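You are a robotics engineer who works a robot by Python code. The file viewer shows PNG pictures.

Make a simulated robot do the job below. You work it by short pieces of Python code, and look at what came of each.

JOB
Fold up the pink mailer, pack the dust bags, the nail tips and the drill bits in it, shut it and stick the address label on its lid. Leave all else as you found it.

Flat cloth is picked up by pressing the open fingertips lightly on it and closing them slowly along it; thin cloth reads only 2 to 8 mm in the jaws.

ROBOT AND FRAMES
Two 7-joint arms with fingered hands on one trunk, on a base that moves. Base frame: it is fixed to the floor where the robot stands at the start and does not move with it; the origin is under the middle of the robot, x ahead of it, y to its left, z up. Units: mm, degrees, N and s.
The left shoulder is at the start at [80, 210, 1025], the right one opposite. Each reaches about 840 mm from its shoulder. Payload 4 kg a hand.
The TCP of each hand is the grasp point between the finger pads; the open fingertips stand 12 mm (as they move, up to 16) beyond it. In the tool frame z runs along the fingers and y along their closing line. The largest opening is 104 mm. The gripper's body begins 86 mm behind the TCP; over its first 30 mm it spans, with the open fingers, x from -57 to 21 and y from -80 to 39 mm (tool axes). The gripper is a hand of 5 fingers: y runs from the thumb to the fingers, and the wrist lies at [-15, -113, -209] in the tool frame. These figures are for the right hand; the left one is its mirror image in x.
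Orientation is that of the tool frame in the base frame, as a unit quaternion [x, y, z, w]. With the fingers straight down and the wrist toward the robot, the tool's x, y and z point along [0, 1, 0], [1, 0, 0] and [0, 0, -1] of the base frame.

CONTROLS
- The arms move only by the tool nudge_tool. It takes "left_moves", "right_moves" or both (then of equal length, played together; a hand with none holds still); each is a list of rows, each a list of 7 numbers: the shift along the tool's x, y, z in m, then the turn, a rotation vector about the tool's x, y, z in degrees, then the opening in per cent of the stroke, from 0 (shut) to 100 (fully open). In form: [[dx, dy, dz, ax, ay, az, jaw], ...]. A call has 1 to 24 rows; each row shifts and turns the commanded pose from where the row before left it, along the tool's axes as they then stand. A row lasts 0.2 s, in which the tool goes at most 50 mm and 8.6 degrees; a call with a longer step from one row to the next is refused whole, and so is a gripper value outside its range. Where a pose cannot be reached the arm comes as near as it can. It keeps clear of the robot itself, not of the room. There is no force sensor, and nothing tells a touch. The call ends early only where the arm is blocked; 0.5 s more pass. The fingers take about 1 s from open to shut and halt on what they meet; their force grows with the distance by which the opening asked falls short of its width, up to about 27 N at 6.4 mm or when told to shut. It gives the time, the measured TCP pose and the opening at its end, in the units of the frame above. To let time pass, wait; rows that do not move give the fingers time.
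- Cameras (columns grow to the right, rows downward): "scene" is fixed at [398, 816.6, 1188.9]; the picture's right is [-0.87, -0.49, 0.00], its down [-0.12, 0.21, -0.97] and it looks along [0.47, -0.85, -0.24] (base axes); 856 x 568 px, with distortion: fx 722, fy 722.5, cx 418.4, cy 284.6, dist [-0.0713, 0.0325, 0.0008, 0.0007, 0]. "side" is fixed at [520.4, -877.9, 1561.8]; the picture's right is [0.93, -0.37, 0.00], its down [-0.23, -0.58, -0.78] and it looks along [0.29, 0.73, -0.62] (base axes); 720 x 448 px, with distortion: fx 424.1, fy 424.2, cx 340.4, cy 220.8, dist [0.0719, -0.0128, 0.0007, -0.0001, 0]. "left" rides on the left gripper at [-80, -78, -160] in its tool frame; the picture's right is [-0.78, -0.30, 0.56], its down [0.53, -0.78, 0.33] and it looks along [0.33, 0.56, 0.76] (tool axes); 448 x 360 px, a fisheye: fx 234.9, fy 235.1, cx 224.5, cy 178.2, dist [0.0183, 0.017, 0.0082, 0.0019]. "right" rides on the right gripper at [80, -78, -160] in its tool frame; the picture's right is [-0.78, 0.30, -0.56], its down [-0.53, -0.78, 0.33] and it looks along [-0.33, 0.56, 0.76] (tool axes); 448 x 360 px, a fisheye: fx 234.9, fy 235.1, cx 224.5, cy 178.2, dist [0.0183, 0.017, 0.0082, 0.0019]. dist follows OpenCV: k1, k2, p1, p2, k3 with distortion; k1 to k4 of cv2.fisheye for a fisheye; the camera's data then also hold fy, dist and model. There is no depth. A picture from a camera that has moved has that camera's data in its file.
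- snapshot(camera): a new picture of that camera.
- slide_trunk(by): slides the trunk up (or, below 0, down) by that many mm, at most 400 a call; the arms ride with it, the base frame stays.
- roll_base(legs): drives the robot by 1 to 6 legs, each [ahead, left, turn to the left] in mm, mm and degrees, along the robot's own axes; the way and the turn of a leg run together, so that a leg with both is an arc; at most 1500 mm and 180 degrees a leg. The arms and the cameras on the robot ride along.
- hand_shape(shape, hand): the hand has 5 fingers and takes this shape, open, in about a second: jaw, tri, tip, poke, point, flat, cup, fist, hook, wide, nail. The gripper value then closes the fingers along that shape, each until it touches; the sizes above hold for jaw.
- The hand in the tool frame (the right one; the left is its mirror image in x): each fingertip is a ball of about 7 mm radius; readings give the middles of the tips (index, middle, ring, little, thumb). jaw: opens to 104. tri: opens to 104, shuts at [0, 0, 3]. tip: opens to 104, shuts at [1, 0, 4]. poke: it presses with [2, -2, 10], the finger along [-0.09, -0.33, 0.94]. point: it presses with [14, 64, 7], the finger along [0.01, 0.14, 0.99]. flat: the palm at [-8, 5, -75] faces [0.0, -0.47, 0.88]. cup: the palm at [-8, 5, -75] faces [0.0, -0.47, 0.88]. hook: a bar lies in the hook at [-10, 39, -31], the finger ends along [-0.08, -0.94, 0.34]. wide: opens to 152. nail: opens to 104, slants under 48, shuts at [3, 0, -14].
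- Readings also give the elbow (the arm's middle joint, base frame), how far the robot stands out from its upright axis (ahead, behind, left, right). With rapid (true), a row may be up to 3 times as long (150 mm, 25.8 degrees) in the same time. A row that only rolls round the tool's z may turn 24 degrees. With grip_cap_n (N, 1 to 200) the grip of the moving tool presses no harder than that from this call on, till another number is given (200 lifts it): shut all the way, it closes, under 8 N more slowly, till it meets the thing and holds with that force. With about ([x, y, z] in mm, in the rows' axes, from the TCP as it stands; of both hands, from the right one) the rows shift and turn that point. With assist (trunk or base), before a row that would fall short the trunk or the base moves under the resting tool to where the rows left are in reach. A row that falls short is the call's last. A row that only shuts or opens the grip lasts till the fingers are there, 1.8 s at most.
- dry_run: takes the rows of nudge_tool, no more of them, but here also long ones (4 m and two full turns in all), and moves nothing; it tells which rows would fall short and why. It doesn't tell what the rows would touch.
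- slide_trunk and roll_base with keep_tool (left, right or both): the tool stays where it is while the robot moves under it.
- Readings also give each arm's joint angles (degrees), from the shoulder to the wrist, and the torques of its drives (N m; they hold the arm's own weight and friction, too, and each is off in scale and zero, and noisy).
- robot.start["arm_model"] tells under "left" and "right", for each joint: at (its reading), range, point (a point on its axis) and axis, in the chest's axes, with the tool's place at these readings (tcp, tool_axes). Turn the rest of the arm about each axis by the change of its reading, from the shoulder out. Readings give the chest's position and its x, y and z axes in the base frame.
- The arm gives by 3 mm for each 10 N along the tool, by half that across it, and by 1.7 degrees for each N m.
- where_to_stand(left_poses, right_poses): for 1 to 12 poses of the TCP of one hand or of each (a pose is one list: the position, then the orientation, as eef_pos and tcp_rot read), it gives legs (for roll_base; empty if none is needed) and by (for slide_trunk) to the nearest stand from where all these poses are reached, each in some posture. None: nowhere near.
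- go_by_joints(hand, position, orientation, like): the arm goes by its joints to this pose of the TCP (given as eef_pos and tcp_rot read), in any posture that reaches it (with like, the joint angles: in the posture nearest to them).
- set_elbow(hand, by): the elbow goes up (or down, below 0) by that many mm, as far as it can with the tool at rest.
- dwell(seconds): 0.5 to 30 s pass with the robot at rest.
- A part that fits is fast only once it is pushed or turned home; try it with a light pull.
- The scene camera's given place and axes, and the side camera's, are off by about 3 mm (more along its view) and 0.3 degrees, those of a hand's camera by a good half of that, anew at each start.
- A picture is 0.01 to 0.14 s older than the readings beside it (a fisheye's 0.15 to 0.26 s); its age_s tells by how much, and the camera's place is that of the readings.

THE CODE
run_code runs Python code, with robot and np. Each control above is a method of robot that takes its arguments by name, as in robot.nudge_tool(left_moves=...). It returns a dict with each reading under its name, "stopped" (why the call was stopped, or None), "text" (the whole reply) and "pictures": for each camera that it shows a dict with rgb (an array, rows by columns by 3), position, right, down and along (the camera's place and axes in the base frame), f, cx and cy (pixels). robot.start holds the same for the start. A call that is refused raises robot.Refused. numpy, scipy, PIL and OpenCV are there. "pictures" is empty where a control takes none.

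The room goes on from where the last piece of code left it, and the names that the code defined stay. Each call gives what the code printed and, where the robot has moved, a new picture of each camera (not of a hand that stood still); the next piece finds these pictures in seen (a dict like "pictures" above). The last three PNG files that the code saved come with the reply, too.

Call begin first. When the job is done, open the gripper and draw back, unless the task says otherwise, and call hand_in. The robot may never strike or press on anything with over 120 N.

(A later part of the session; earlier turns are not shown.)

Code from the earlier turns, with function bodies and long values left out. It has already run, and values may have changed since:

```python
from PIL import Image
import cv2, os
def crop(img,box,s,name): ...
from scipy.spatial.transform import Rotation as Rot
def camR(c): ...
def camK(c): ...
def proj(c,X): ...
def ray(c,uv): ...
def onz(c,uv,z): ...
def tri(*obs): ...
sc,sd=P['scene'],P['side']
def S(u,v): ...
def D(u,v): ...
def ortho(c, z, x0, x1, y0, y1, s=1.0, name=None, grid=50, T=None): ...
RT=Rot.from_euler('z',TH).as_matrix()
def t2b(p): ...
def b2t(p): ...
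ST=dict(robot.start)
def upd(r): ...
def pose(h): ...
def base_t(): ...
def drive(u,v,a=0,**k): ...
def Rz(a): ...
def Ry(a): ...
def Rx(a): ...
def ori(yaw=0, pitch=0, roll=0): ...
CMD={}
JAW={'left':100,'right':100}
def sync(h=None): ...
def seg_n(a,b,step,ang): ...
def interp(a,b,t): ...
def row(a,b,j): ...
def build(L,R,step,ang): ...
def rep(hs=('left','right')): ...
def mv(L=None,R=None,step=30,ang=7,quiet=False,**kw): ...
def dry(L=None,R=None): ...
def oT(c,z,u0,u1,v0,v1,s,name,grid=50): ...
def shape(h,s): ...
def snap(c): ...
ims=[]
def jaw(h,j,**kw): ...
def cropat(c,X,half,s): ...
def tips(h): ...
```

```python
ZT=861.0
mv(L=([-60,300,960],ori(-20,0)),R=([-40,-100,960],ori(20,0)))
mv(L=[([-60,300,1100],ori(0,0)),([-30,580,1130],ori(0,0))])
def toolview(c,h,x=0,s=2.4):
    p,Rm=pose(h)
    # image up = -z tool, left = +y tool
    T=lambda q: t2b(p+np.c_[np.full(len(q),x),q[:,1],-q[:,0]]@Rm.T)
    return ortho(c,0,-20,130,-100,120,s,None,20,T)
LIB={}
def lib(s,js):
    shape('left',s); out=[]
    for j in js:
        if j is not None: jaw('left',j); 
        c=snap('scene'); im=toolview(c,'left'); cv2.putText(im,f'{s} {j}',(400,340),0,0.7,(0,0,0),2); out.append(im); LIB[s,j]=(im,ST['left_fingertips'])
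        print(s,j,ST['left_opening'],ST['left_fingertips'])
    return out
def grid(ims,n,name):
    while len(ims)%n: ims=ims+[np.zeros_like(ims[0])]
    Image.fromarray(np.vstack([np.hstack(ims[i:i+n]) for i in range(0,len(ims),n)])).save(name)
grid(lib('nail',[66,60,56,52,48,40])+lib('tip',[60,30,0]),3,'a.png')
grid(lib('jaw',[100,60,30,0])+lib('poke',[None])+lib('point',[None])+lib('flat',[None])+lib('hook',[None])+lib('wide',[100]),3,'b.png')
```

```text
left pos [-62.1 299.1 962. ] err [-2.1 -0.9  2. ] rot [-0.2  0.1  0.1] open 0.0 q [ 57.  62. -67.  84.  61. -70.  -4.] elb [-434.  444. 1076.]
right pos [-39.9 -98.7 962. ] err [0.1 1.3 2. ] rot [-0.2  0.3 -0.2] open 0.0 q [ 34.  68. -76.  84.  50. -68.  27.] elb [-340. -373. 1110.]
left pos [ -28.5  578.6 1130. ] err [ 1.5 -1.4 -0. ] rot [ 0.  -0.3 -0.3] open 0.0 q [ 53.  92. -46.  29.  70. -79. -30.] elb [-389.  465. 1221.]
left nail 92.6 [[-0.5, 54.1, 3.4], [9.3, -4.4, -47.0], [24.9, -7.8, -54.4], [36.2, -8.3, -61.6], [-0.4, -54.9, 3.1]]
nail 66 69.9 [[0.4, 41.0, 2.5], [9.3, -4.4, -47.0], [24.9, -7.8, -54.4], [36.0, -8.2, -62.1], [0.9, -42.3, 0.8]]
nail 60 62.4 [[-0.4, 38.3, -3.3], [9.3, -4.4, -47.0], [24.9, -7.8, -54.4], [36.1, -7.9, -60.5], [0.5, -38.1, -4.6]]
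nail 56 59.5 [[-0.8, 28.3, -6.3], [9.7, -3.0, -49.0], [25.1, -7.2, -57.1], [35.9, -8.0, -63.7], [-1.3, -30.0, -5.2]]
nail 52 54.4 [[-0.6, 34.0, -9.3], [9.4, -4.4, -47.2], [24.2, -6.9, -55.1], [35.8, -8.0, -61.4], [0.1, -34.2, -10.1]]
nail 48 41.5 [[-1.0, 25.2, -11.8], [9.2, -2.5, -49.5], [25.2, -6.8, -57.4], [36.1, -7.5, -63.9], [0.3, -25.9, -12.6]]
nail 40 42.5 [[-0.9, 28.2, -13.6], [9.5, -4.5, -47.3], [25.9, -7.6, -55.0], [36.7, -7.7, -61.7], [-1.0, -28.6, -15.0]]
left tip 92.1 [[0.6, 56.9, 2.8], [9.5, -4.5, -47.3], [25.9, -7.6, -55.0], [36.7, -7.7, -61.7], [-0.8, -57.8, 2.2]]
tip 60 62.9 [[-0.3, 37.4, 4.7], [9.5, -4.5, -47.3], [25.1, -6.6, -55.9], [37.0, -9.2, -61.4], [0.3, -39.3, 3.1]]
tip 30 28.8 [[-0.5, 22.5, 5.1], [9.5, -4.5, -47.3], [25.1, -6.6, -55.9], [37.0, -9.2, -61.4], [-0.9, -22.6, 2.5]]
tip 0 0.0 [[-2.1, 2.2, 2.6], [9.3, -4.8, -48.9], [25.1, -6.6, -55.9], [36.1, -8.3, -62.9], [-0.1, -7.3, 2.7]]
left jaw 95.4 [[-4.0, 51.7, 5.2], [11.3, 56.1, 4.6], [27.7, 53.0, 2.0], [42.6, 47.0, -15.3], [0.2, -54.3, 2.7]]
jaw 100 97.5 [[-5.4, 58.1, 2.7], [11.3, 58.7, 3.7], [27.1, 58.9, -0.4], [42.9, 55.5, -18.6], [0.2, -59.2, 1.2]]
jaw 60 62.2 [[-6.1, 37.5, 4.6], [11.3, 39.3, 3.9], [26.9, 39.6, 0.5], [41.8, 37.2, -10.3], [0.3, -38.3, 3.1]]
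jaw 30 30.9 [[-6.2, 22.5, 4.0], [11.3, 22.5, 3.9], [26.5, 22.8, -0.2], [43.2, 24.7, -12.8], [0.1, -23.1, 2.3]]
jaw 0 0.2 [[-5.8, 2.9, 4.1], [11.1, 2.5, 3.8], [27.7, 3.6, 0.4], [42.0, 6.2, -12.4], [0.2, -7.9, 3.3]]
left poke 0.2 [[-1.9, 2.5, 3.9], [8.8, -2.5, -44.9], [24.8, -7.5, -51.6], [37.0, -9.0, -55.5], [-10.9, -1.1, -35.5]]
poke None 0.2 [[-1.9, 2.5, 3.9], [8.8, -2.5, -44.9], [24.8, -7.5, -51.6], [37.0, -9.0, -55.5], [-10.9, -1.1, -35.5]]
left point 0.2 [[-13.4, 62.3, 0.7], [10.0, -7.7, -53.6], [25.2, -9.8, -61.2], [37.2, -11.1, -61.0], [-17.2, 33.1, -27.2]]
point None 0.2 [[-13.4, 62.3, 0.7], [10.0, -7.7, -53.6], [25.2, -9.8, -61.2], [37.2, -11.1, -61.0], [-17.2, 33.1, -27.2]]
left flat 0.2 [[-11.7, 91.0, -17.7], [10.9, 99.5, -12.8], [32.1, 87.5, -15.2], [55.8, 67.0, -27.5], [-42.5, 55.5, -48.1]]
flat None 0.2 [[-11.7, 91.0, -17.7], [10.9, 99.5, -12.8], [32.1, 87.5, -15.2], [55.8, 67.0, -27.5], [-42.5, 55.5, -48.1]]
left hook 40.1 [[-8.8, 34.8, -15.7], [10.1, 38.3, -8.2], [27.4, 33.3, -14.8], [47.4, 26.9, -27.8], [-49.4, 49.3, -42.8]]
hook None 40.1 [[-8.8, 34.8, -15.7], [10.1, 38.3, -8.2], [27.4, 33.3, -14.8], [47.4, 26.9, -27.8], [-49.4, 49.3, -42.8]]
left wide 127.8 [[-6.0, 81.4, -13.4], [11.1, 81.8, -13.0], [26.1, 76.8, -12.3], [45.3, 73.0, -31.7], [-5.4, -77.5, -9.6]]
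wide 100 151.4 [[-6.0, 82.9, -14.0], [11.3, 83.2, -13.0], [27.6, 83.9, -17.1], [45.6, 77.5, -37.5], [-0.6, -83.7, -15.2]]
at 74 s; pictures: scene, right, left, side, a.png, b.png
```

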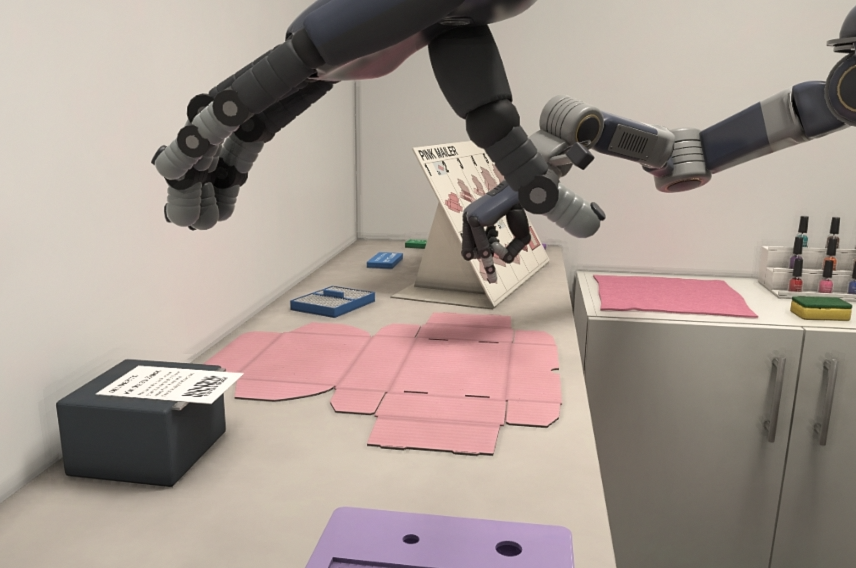

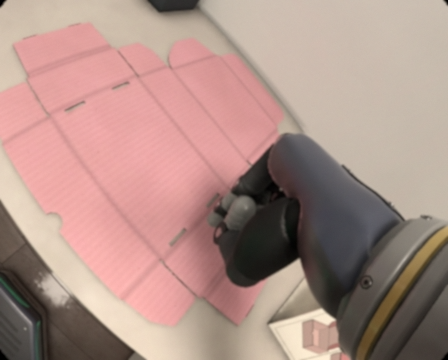

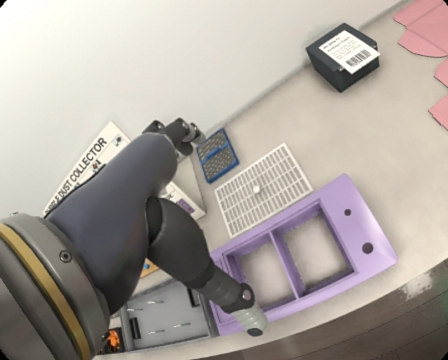

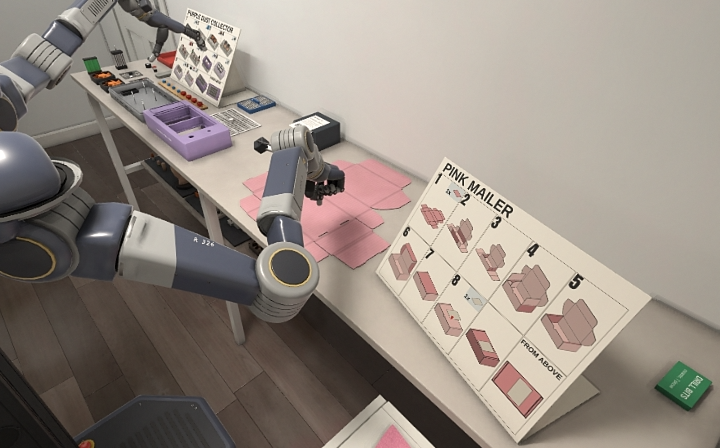

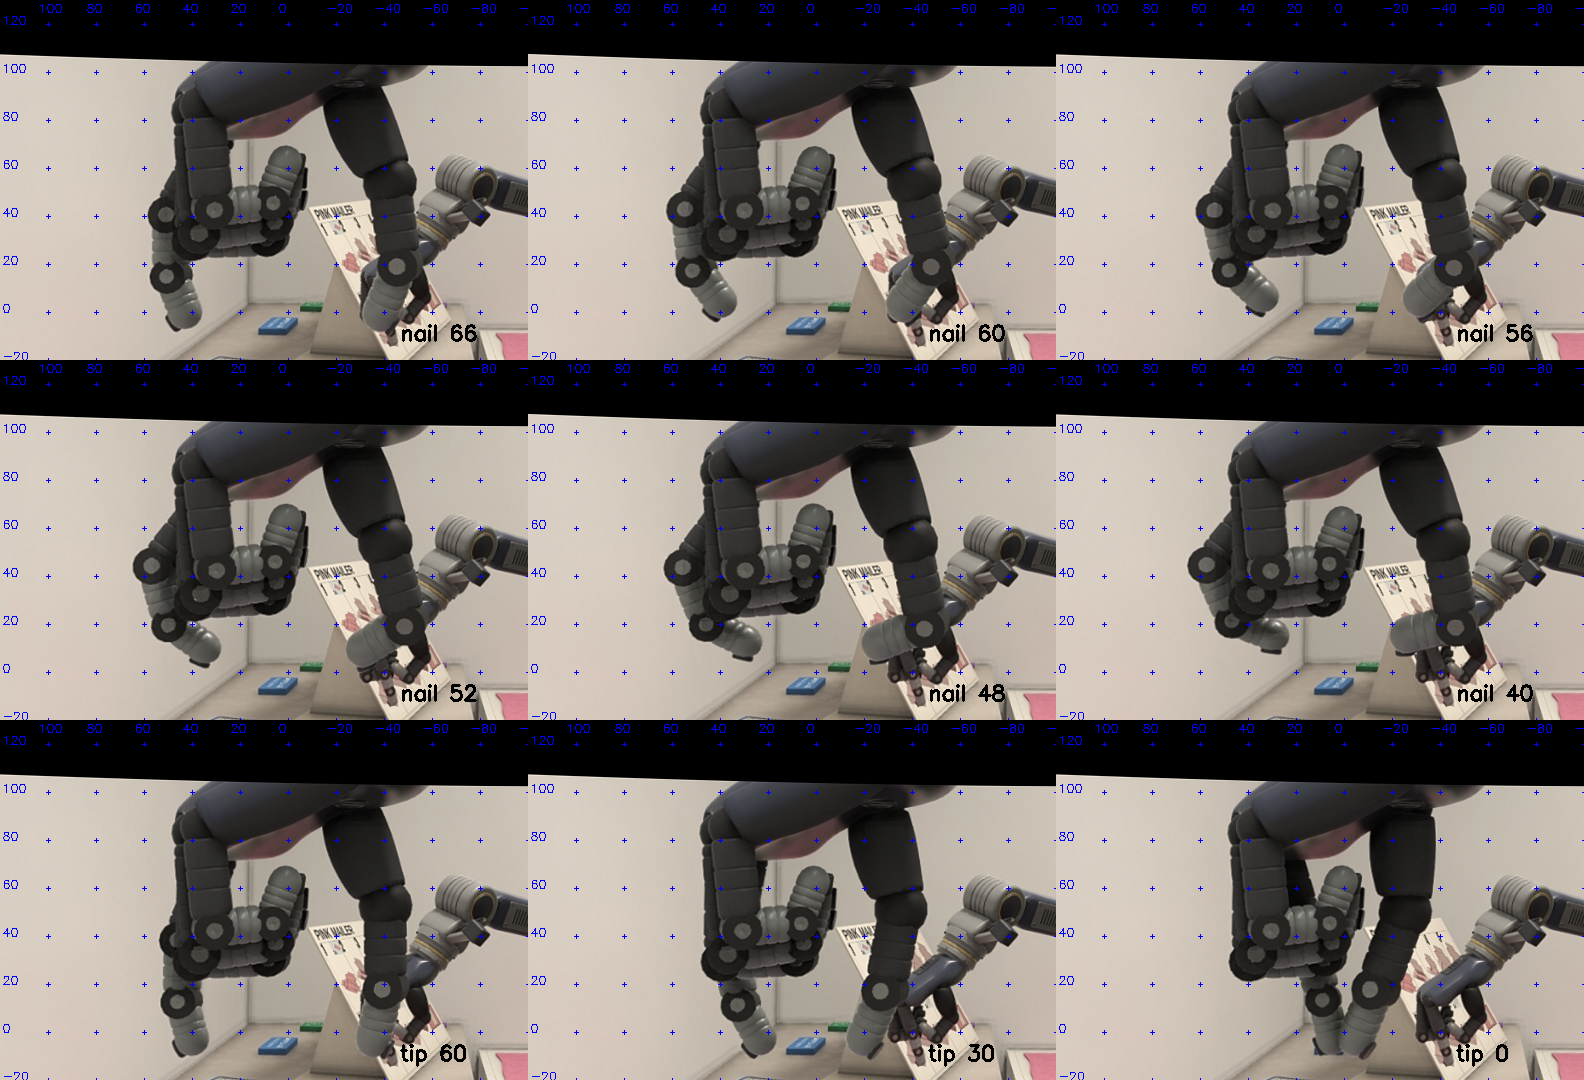

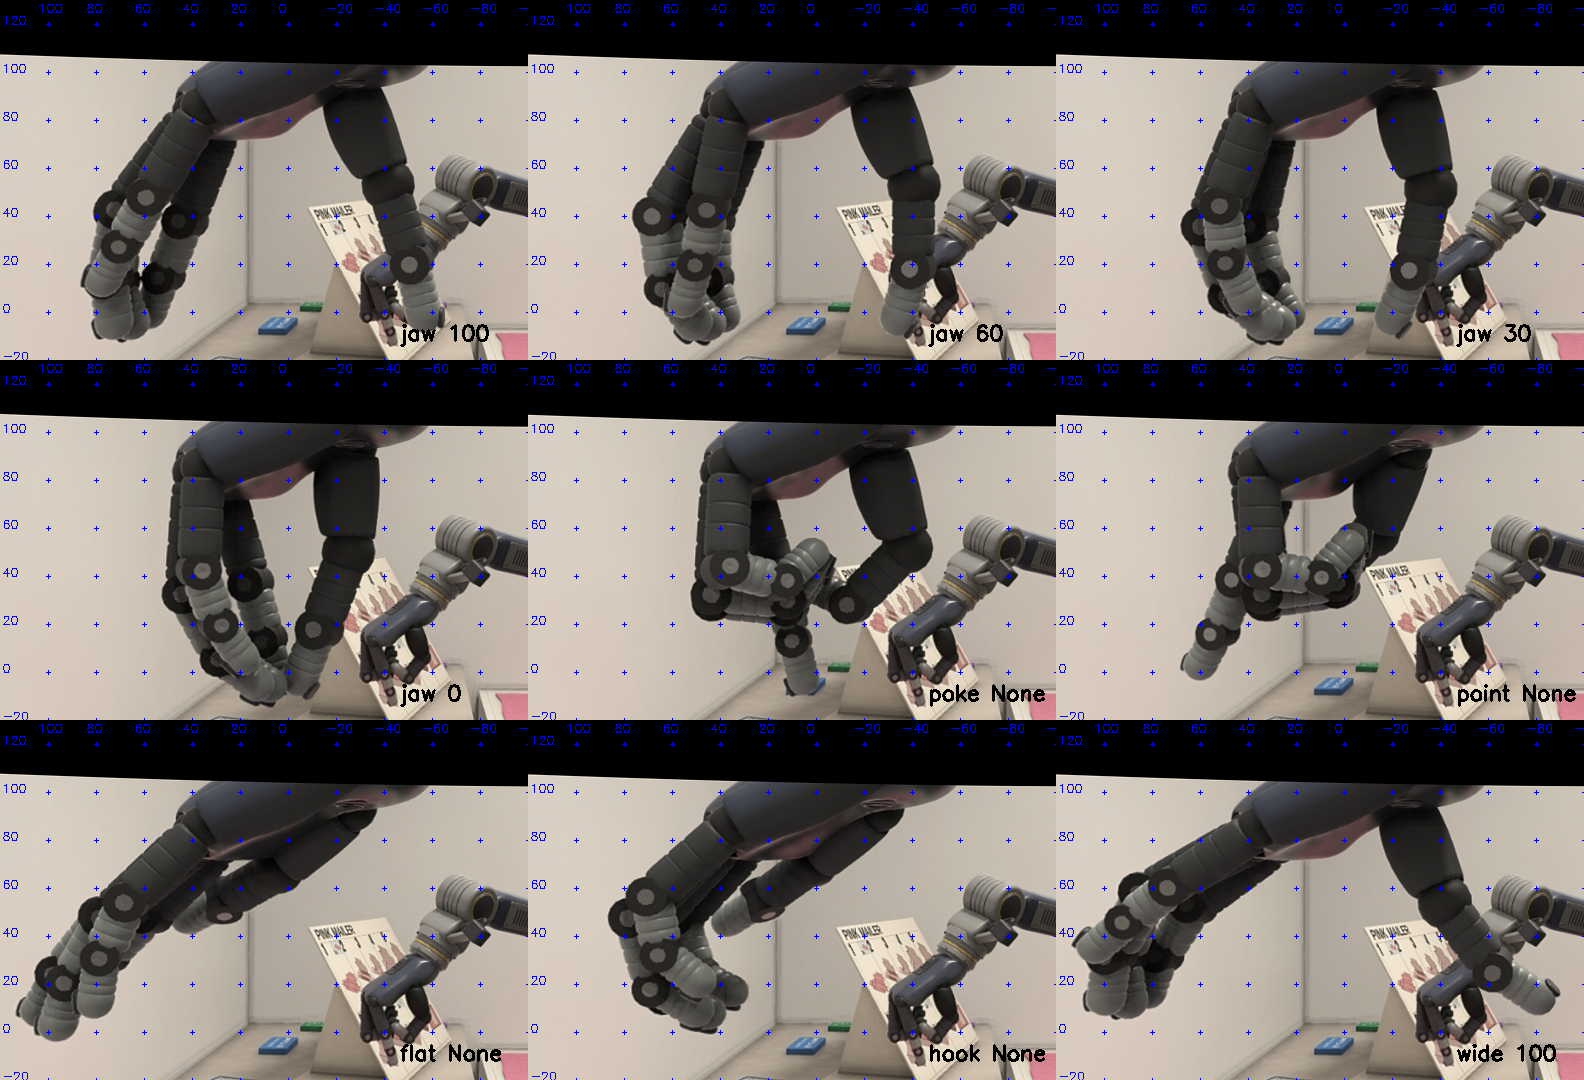

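```python
def at(X,Rm,off): return np.array(X,float)-Rm@np.array(off,float)
def trim(h,g=0.5):
    p,Rm=pose(h); CMD[h]=(CMD[h][0]+g*(p-CMD[h][0]), CMD[h][1]@Rot.from_rotvec(g*Rot.from_matrix(CMD[h][1].T@Rm).as_rotvec()).as_matrix())
def hold(h,n=1,**kw):
    for i in range(n): mv(**{h[0].upper():(None,None,None)},quiet=True,**kw)
shape('left','nail')
mv(L=[([-80,300,1100],ori(0,0),52),([-120,90,940],ori(-15,12),52)],R=([-40,-85,900],ori(60,0)))
print(ST['left_fingertips'])
TL=np.array(ST['left_fingertips'][4])
mv(L=(at([-152,65,880],ori(-15,12),TL),ori(-15,12)),R=([-40,-85,870],ori(60,0)),step=12)
for z in [873,871,869,868,867]:
    mv(L=(at([-152,65,z],ori(-15,12),TL),ori(-15,12)),quiet=True); print(z,pose('left')[0]-CMD['left'][0],tips('left')[4],ST['left_fingertips'][4],ST['left_joint torques'][1:4])
```

```text
left nail 91.6 [[-0.2, 59.9, 0.9], [9.2, -3.0, -46.4], [25.0, -6.1, -53.6], [38.1, -7.9, -54.9], [-1.0, -59.7, 0.1]]
left pos [-120.6   91.3  939.7] err [-0.6  1.3 -0.3] rot [ 0.2  0.3 -0. ] open 54.3 q [ 45.  51. -86. 109.  20. -68.  45.] elb [-410.  396. 1034.]
right pos [-40.3 -83.6 901.5] err [-0.3  1.4  1.5] rot [ 0.   0.4 -0.4] open 0.0 q [ 31.  65. -75.  65.  81. -60. -34.] elb [-334. -356. 1092.]
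[[0.2, 34.0, -9.0], [9.0, -4.1, -46.5], [24.7, -6.7, -54.7], [36.1, -8.4, -62.2], [0.0, -35.0, -11.2]]
left pos [-116.4   55.4  877.6] err [ 0.3 -0.2  1.3] rot [ 0.1 -0.3 -0. ] open 54.3 q [ 40.  44. -91. 100.   9. -62.  49.] elb [-411.  371. 1009.]
right pos [-41.4 -85.1 873.6] err [-1.4 -0.1  3.6] rot [ 0.2  0.2 -0.4] open 0.0 q [ 31.  62. -75.  63.  80. -58. -37.] elb [-343. -352. 1078.]
873 [-0.7  0.4  1.1] [-152.8   65.4  873.9] [0.0, -35.0, -11.2] [6.77, 3.97, 4.65]
871 [ 0.2 -0.3  0.8] [-151.9   64.7  871.6] [0.0, -35.0, -11.2] [6.55, 3.7, 4.22]
869 [-0.   0.3  1.3] [-152.1   65.3  870.1] [0.0, -35.0, -11.2] [6.4, 3.67, 4.34]
868 [-0.5 -0.1  2. ] [-152.5   64.9  869.8] [0.0, -35.0, -11.2] [6.45, 3.67, 4.28]
867 [-0.5 -0.3  2. ] [-152.5   63.9  868.9] [-0.8, -34.8, -11.3] [6.63, 3.43, 3.59]
at 85 s; pictures: scene, right, left, side
```

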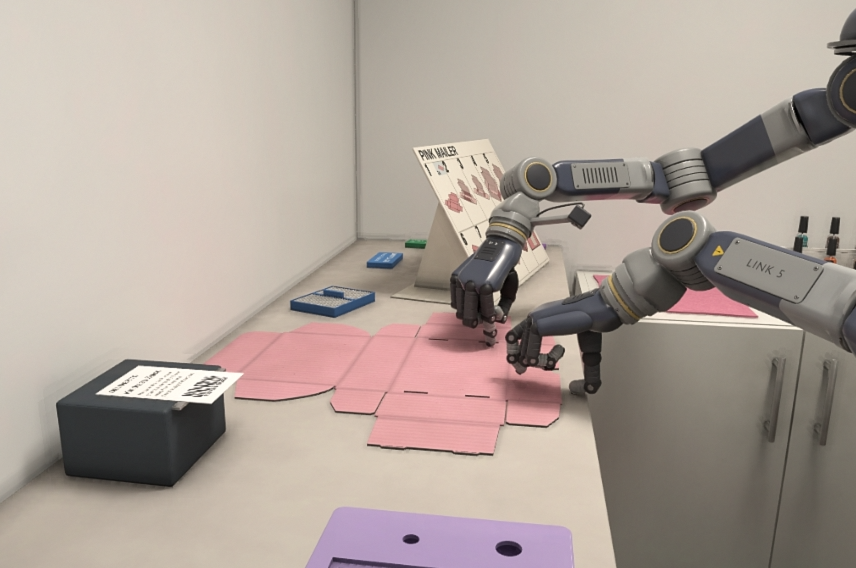

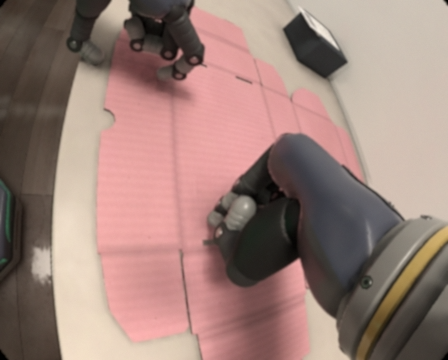

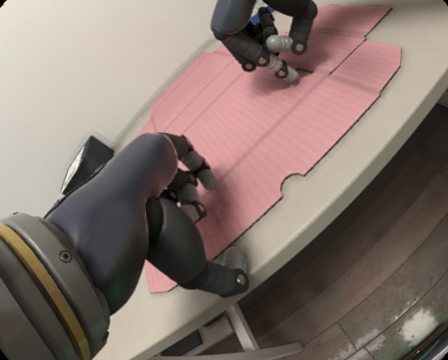

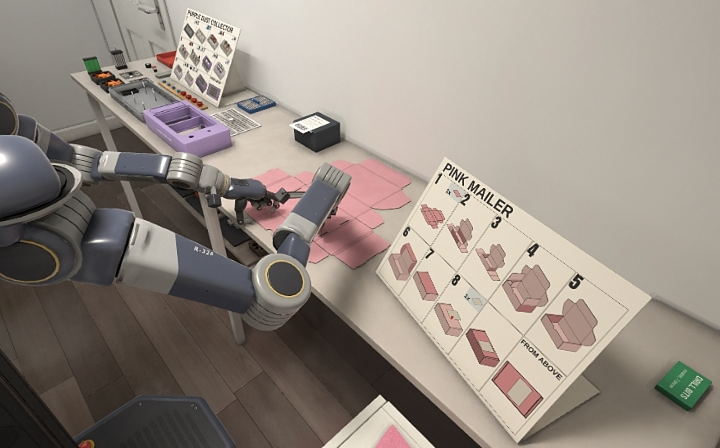

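```python
RL=ori(-15,12)
mv(L=(at([-152,65,873],RL,TL),RL),R=([-40,-85,890],ori(60,0)),quiet=True)
mv(L=(at([-152,28,873],RL,TL),RL),R=([0,5,885],ori(75,0)))
mv(L=(at([-152,28,867.5],RL,TL),RL),R=([0,5,869],ori(75,0)),step=5)
ims=[]
def pic(c,X,half,s): return cropat(snap(c),X,half,s)
for u,z in [(-146,867.5),(-142,867.5),(-139,867.5),(-138,871),(-137,876),(-134,884)]:
    mv(L=(at([u,28,z],RL,TL),RL),quiet=True,step=2); print(u,z,pose('left')[0]-CMD['left'][0],tips('left')[4],ST['left_fingertips'][4],ST['left_joint torques'][1:4])
    ims.append(pic('scene',[-120,28,875],50,5))
grid(ims,3,'a.png')
```

```text
left pos [-118.    19.7  869.7] err [-1.4  1.1  0.4] rot [ 0.2 -0.3 -0. ] open 54.1 q [ 31.  44. -88.  97.   6. -64.  54.] elb [-394.  341. 1000.]
right pos [ -1.8   2.6 887.7] err [-1.8 -2.4  2.7] rot [ 0.   0.1 -0.2] open 0.0 q [  7.  70. -68.  35.  92. -63. -58.] elb [-284. -254. 1109.]
left pos [-116.5   17.7  864.8] err [ 0.2 -0.8  1. ] rot [ 0.2 -0.2 -0.1] open 53.9 q [ 31.  43. -88.  96.   5. -63.  54.] elb [-399.  339.  999.]
right pos [ -0.7   4.4 873.7] err [-0.7 -0.6  4.7] rot [ 0.2 -0.1 -0.2] open 0.0 q [  6.  69. -67.  33.  92. -62. -60.] elb [-281. -252. 1106.]
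-146 867.5 [-0.7  2.   1.9] [-146.2   28.9  867.9] [-1.0, -34.6, -9.7] [7.66, 3.69, 3.25]
-142 867.5 [-0.2  1.2  1.5] [-142.3   28.8  867.1] [-0.5, -35.3, -9.4] [7.47, 3.6, 4.07]
-139 867.5 [-0.8  2.1  3.2] [-140.8   30.5  869.3] [0.0, -36.3, -10.1] [8.03, 3.82, 3.23]
-138 871 [-0.5  0.2 -0.6] [-138.5   28.5  869. ] [0.3, -35.4, -10.0] [8.95, 4.75, 3.95]
-137 876 [-0.6  0.7  2. ] [-136.2   28.3  877.3] [0.0, -33.6, -10.3] [8.03, 3.99, 4.0]
-134 884 [-0.1  0.2  1.2] [-132.6   27.8  884.5] [0.0, -33.6, -10.3] [8.13, 3.99, 4.0]
at 95 s; pictures: scene, right, left, side, a.png
```

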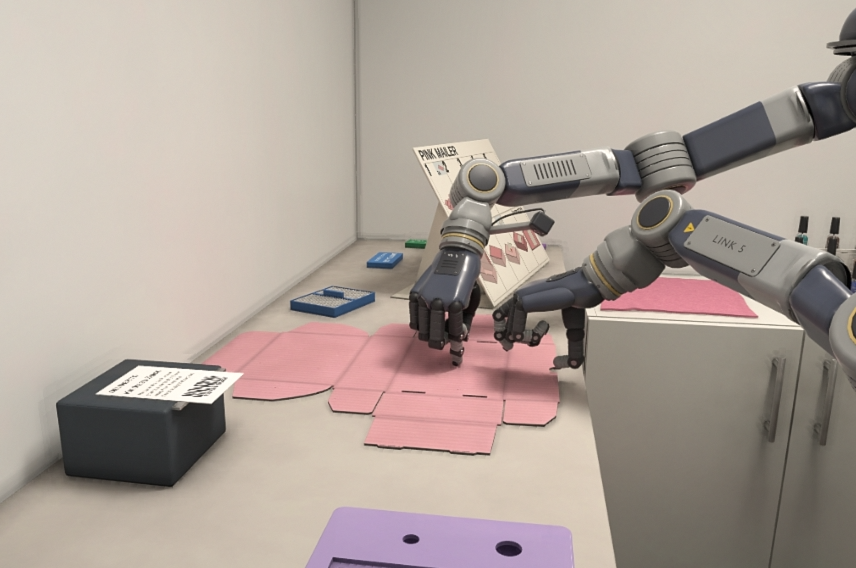

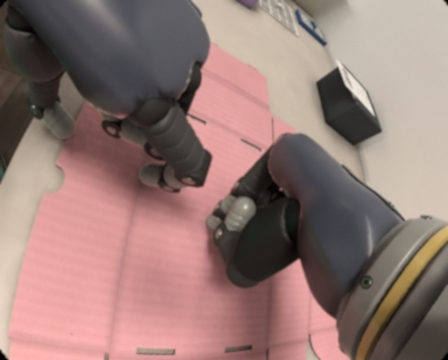

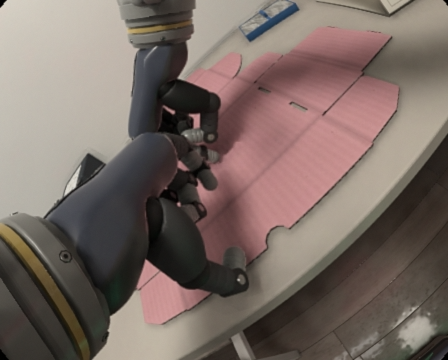

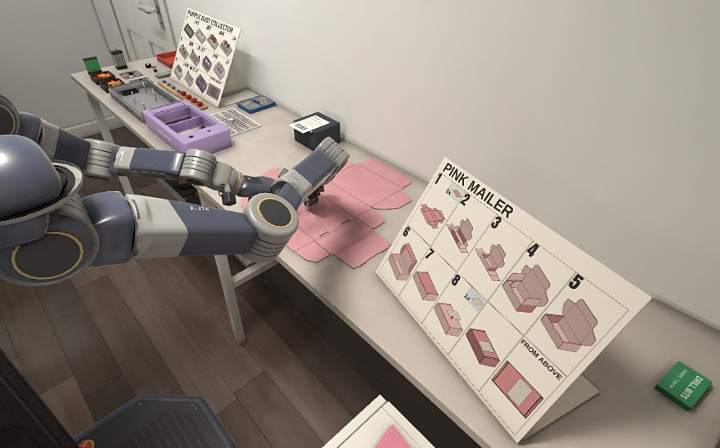

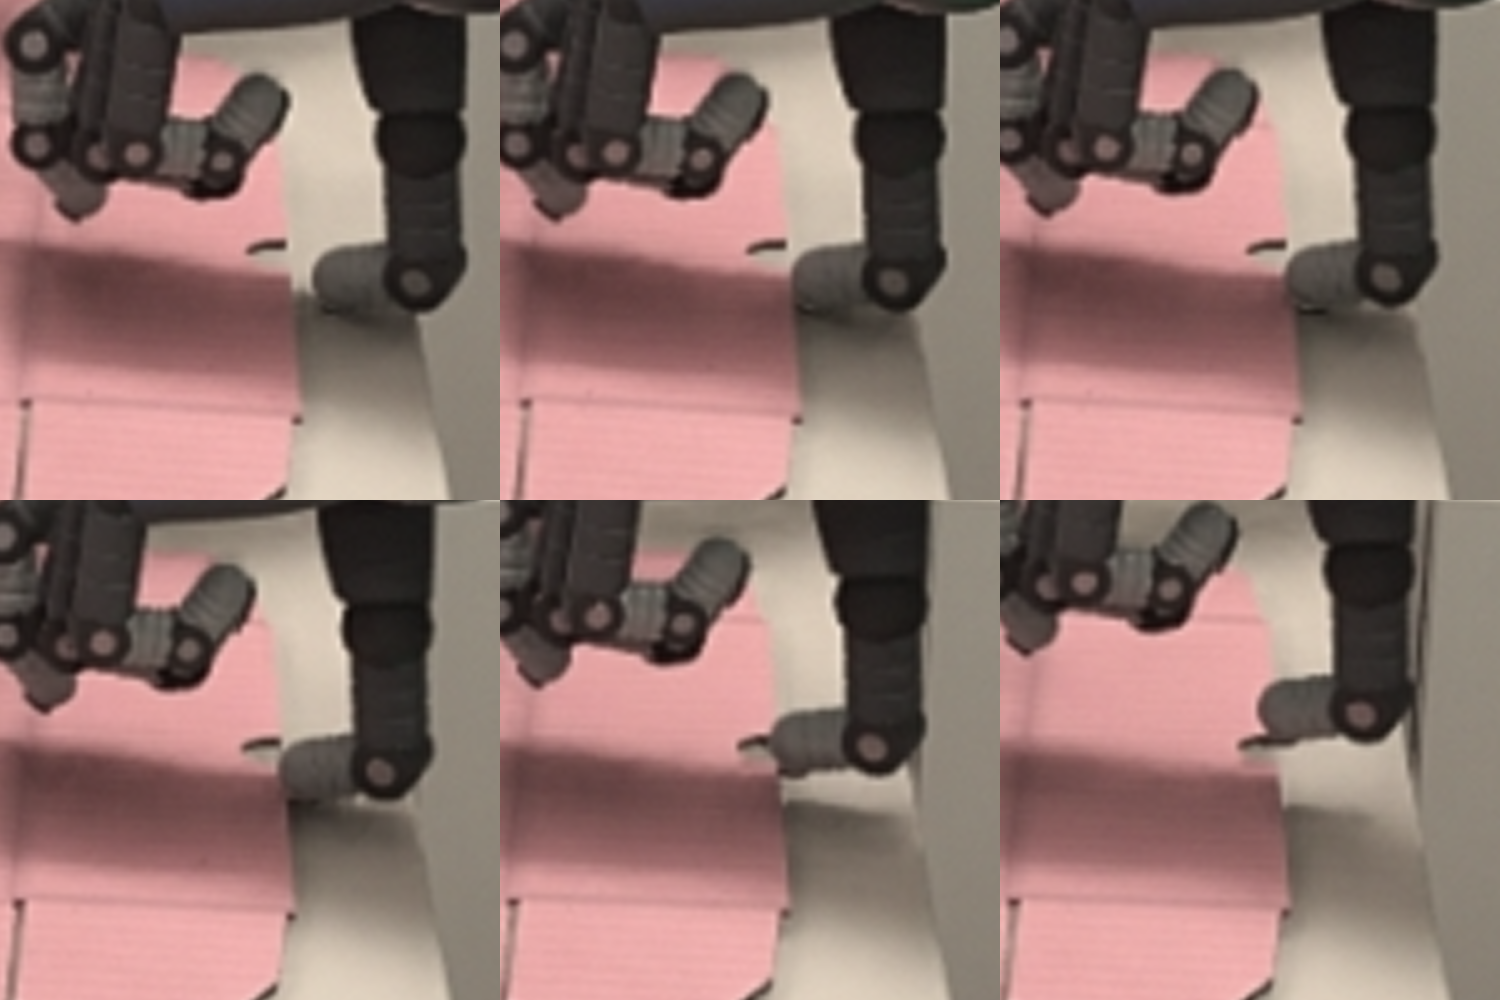

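```python
mv(L=([-120,100,950],ori(-30,0)),R=([0,-60,910],ori(45,0)))
shape('left','poke')
mv(L=([0,90,890],ori(-45,0)),R=([0,-90,890],ori(45,0)))
mv(L=([0,90,870],ori(-45,0)),R=([0,-90,869.5],ori(45,0)),step=6)
mv(L=([-72,90,870],ori(-45,0)),R=([-72,-90,869.5],ori(45,0)),step=8)
oT(seen['side'] if False else snap('scene'),863.5,-260,360,-300,300,1.5,'a.png');
```

```text
left pos [-119.7  100.8  951.1] err [0.3 0.8 1.1] rot [-0.1 -0.1 -0.1] open 54.0 q [ 42.  62. -80. 100.  50. -69.  23.] elb [-377.  409. 1081.]
right pos [ -0.8 -61.8 912.7] err [-0.8 -1.8  2.7] rot [ 0.3  0.2 -0.3] open 0.0 q [ 25.  69. -76.  61.  73. -55. -13.] elb [-311. -336. 1108.]
left poke 0.0 [[-2.0, 2.7, 4.2], [9.2, -4.9, -45.3], [23.9, -6.6, -52.8], [38.2, -9.2, -57.3], [-9.8, 0.0, -38.8]]
left pos [  0.7  88.2 892.9] err [ 0.7 -1.8  2.9] rot [ 0.  -0.1 -0. ] open 0.0 q [ 24.  65. -73.  59.  71. -55. -18.] elb [-324.  346. 1091.]
right pos [ -1.8 -90.3 892.1] err [-1.8 -0.3  2.1] rot [ 0.2  0.3 -0.2] open 0.0 q [ 28.  67. -77.  60.  75. -53. -18.] elb [-321. -348. 1098.]
left pos [  1.9  89.5 873.1] err [ 1.9 -0.5  3.1] rot [-0.1 -0.4 -0. ] open 0.0 q [ 24.  64. -75.  57.  72. -52. -20.] elb [-324.  345. 1085.]
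right pos [ -1.  -90.1 873.2] err [-1.  -0.1  3.7] rot [ 0.2  0.1 -0.2] open 0.0 q [ 28.  65. -77.  59.  74. -52. -20.] elb [-330. -345. 1090.]
left pos [-70.   90.1 873.8] err [2.  0.1 3.8] rot [-0.2 -0.6 -0. ] open 0.0 q [ 36.  58. -81.  79.  62. -54.  -8.] elb [-369.  383. 1064.]
right pos [-74.  -89.9 874.1] err [-2.   0.1  4.6] rot [ 0.4  0.  -0.1] open 0.0 q [ 40.  60. -84.  80.  64. -53.  -8.] elb [-370. -384. 1072.]
at 103 s; pictures: scene, right, left, side, a.png
```

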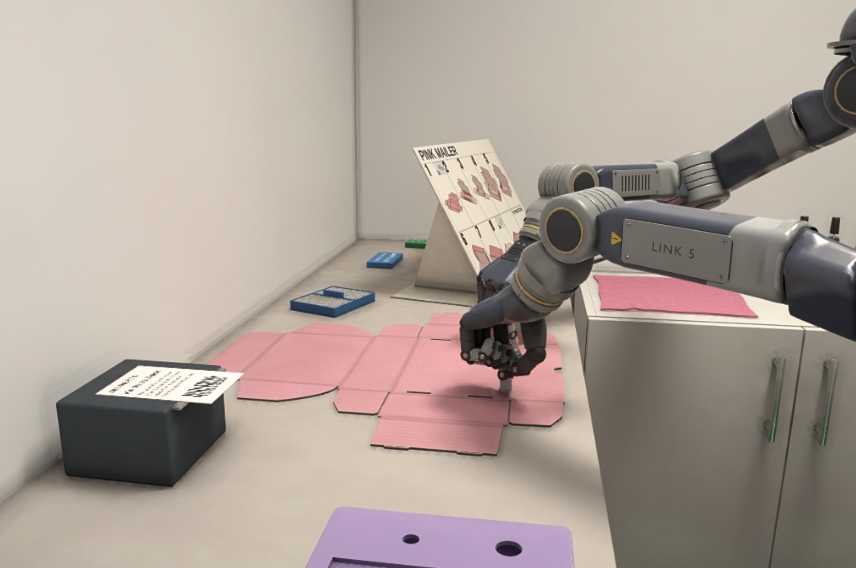

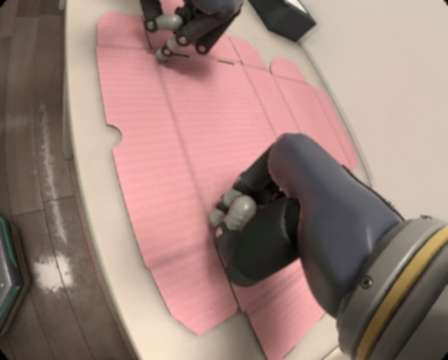

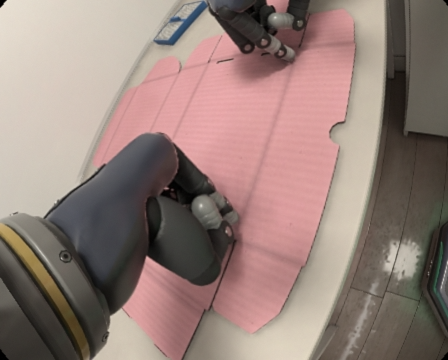

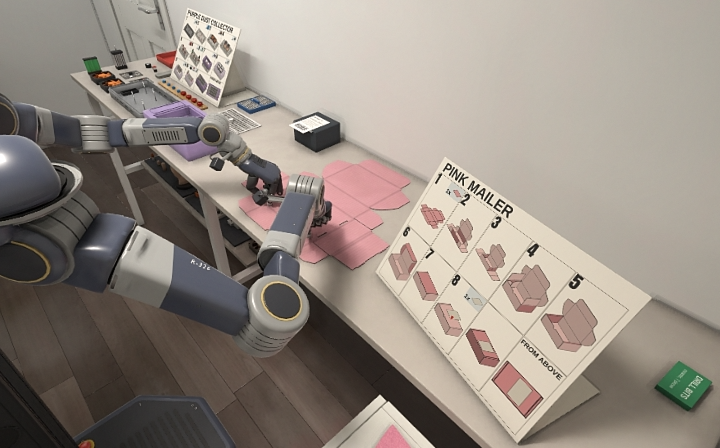

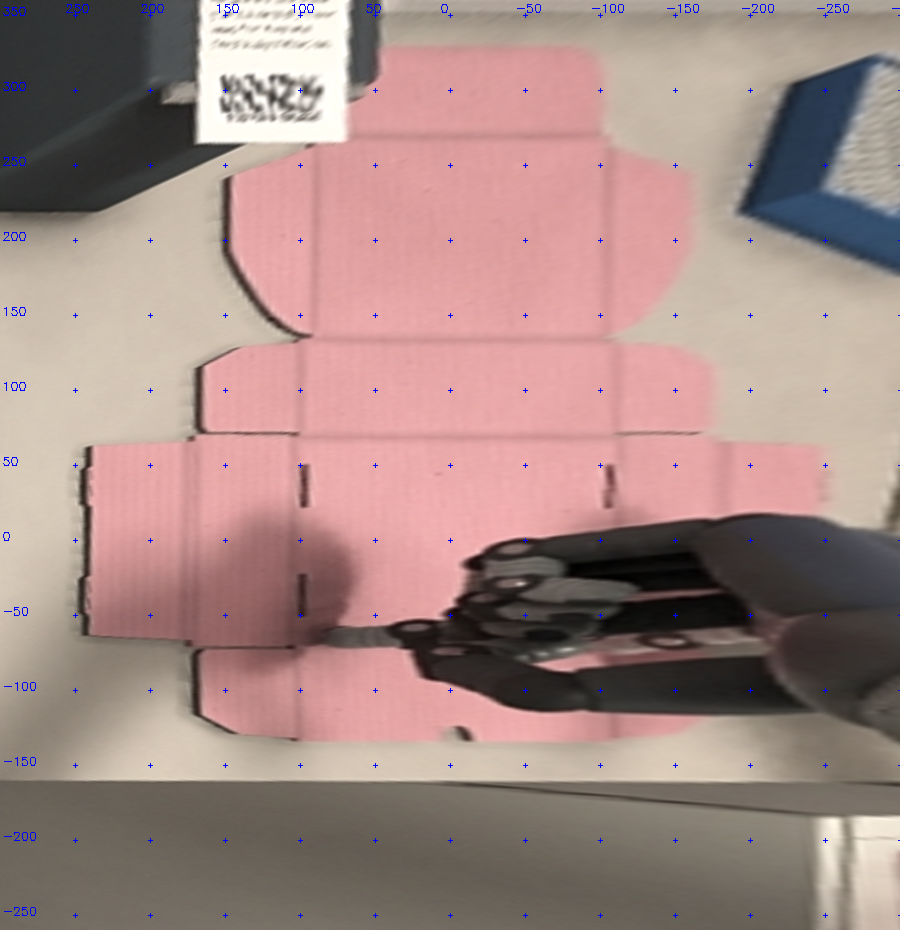

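```python
PK={'left':np.array([-2,0.5,3.4]),'right':np.array([2,0.5,3.4])}
def pk(h,X,Rm,j=None): return (at(X,Rm,PK[h]),Rm,j)
mv(L=([-72,90,890],ori(-45,0)),R=([-72,-90,890],ori(45,0)),quiet=True)
RL=ori(-30,32); RR=ori(30,32)
mv(L=pk('left',[20,90,885],RL),R=pk('right',[20,-90,885],RR))
mv(L=pk('left',[20,90,867],RL),R=pk('right',[20,-90,866.5],RR),step=6)
print(tips('left')[0],tips('right')[0])
mv(L=pk('left',[-10,90,867],RL),R=pk('right',[-10,-90,866.5],RR),step=6)
print(tips('left')[0],tips('right')[0],ST['left_fingertips'][0],ST['right_fingertips'][0])
oT(snap('scene'),863.5,-260,360,-300,300,1.5,'a.png');
```

```text
left pos [ 17.9  92.7 887.9] err [-1.1 -0.2  0.3] rot [ 0.5 -0.  -0.4] open 0.0 q [ 39.  44. -75.  74.  48. -19.  -7.] elb [-414.  362. 1003.]
right pos [ 17.  -93.8 889.9] err [-2.1 -0.9  2.3] rot [-0.1  0.4 -0. ] open 0.0 q [ 44.  45. -78.  75.  51. -19.  -7.] elb [-416. -361. 1012.]
left pos [ 18.2  93.7 869.8] err [-0.9  0.8  0.2] rot [ 0.  -0.2 -0.2] open 0.0 q [ 39.  44. -77.  71.  51. -16. -10.] elb [-415.  360. 1001.]
right pos [ 16.4 -93.2 870.6] err [-2.7 -0.4  1.5] rot [-0.1  0.4 -0. ] open 0.0 q [ 43.  45. -80.  72.  53. -16.  -9.] elb [-415. -360. 1005.]
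[ 18.6  91.  867.2] [ 17.6 -90.3 868.4]
left pos [-12.8  91.  870.4] err [-1.9 -1.8  0.8] rot [ 0.  -0.2 -0.2] open 0.0 q [ 45.  37. -77.  78.  45. -19.  -9.] elb [-446.  357.  980.]
right pos [-11.6 -92.6 872.1] err [-0.7  0.2  3. ] rot [-0.2  0.3 -0.1] open 0.0 q [ 49.  39. -80.  79.  47. -19.  -9.] elb [-448. -356.  986.]
[-10.4  87.2 868.8] [-13.3 -90.6 870. ] [-2.1, 2.5, 3.5] [2.6, -1.5, 1.6]
at 109 s; pictures: scene, right, left, side, a.png
```

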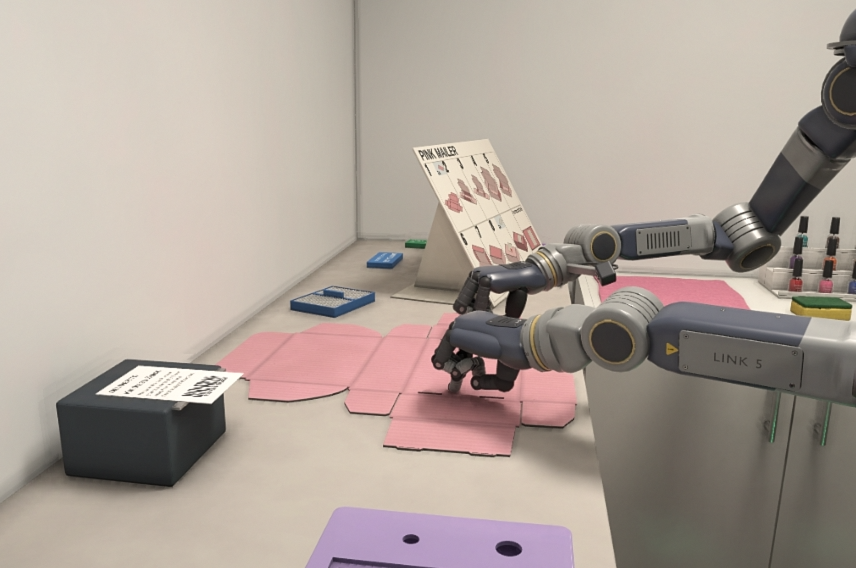

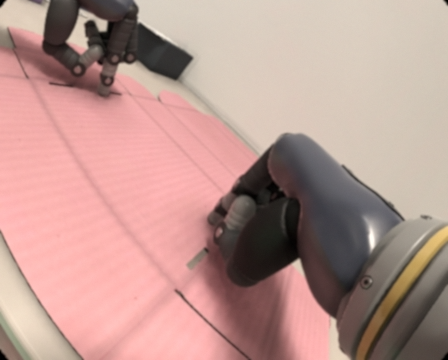

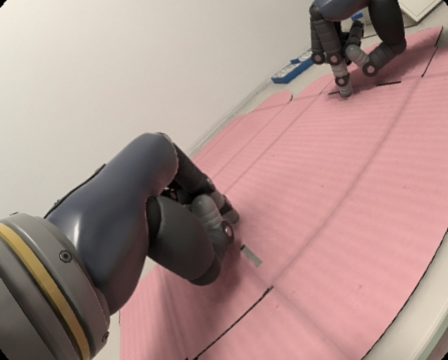

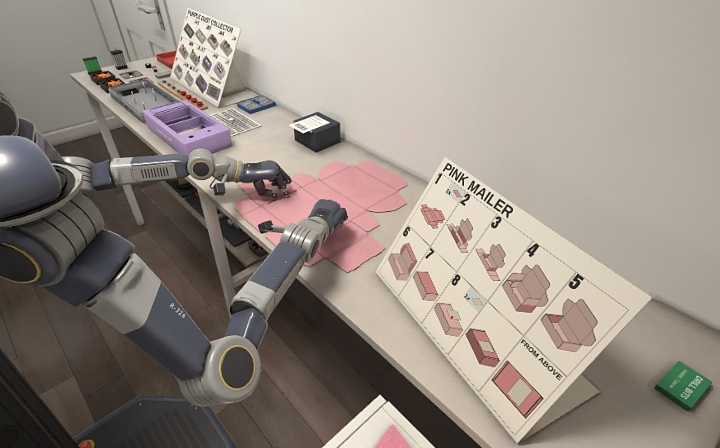

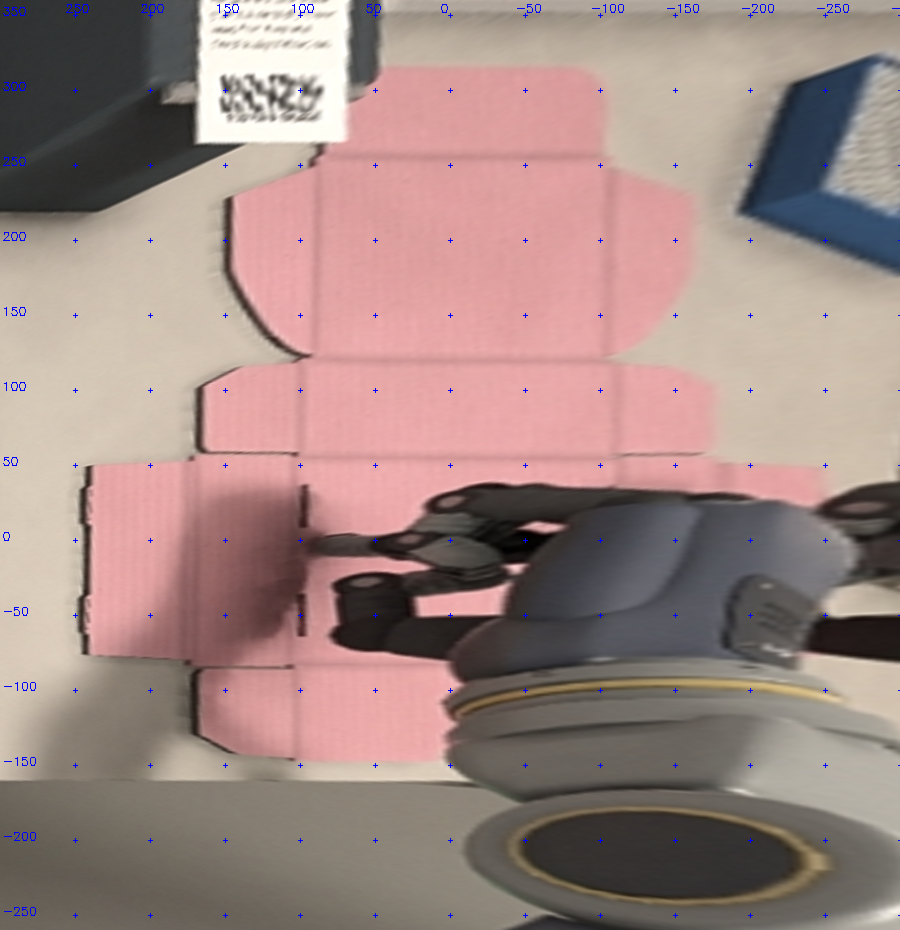

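```python
mv(L=pk('left',[-10,90,864.5],RL),R=pk('right',[-10,-90,864.5],RR),step=6)
mv(L=pk('left',[-66,90,864.5],RL),R=pk('right',[-66,-90,864.5],RR),step=6)
print(tips('left')[0],tips('right')[0],ST['left_fingertips'][0],ST['right_fingertips'][0])
oT(snap('scene'),863.5,-260,360,-300,300,1.5,'a.png');
```

```text
left pos [-12.4  92.4 868.3] err [-1.5 -0.5  1.2] rot [-0.1 -0.3 -0.1] open 0.0 q [ 45.  38. -77.  78.  45. -19. -10.] elb [-449.  358.  985.]
right pos [-14.5 -92.9 870.3] err [-3.6 -0.   3.2] rot [-0.1  0.2  0. ] open 0.0 q [ 49.  39. -80.  79.  47. -19.  -9.] elb [-450. -357.  988.]
left pos [-67.3  92.5 870.3] err [-0.4 -0.4  3.2] rot [-0.2 -0.5 -0.2] open 0.0 q [ 60.  28. -85.  90.  40. -23. -13.] elb [-507.  345.  956.]
right pos [-69.7 -92.8 870.1] err [-2.8  0.1  3. ] rot [-0.   0.2 -0.1] open 0.0 q [ 64.  30. -89.  91.  41. -23. -11.] elb [-509. -346.  965.]
[-66.5  90.2 868.2] [-69.  -89.4 868.4] [-1.6, 0.4, 2.8] [2.6, 1.1, 2.7]
at 112 s; pictures: scene, right, left, side, a.png
```

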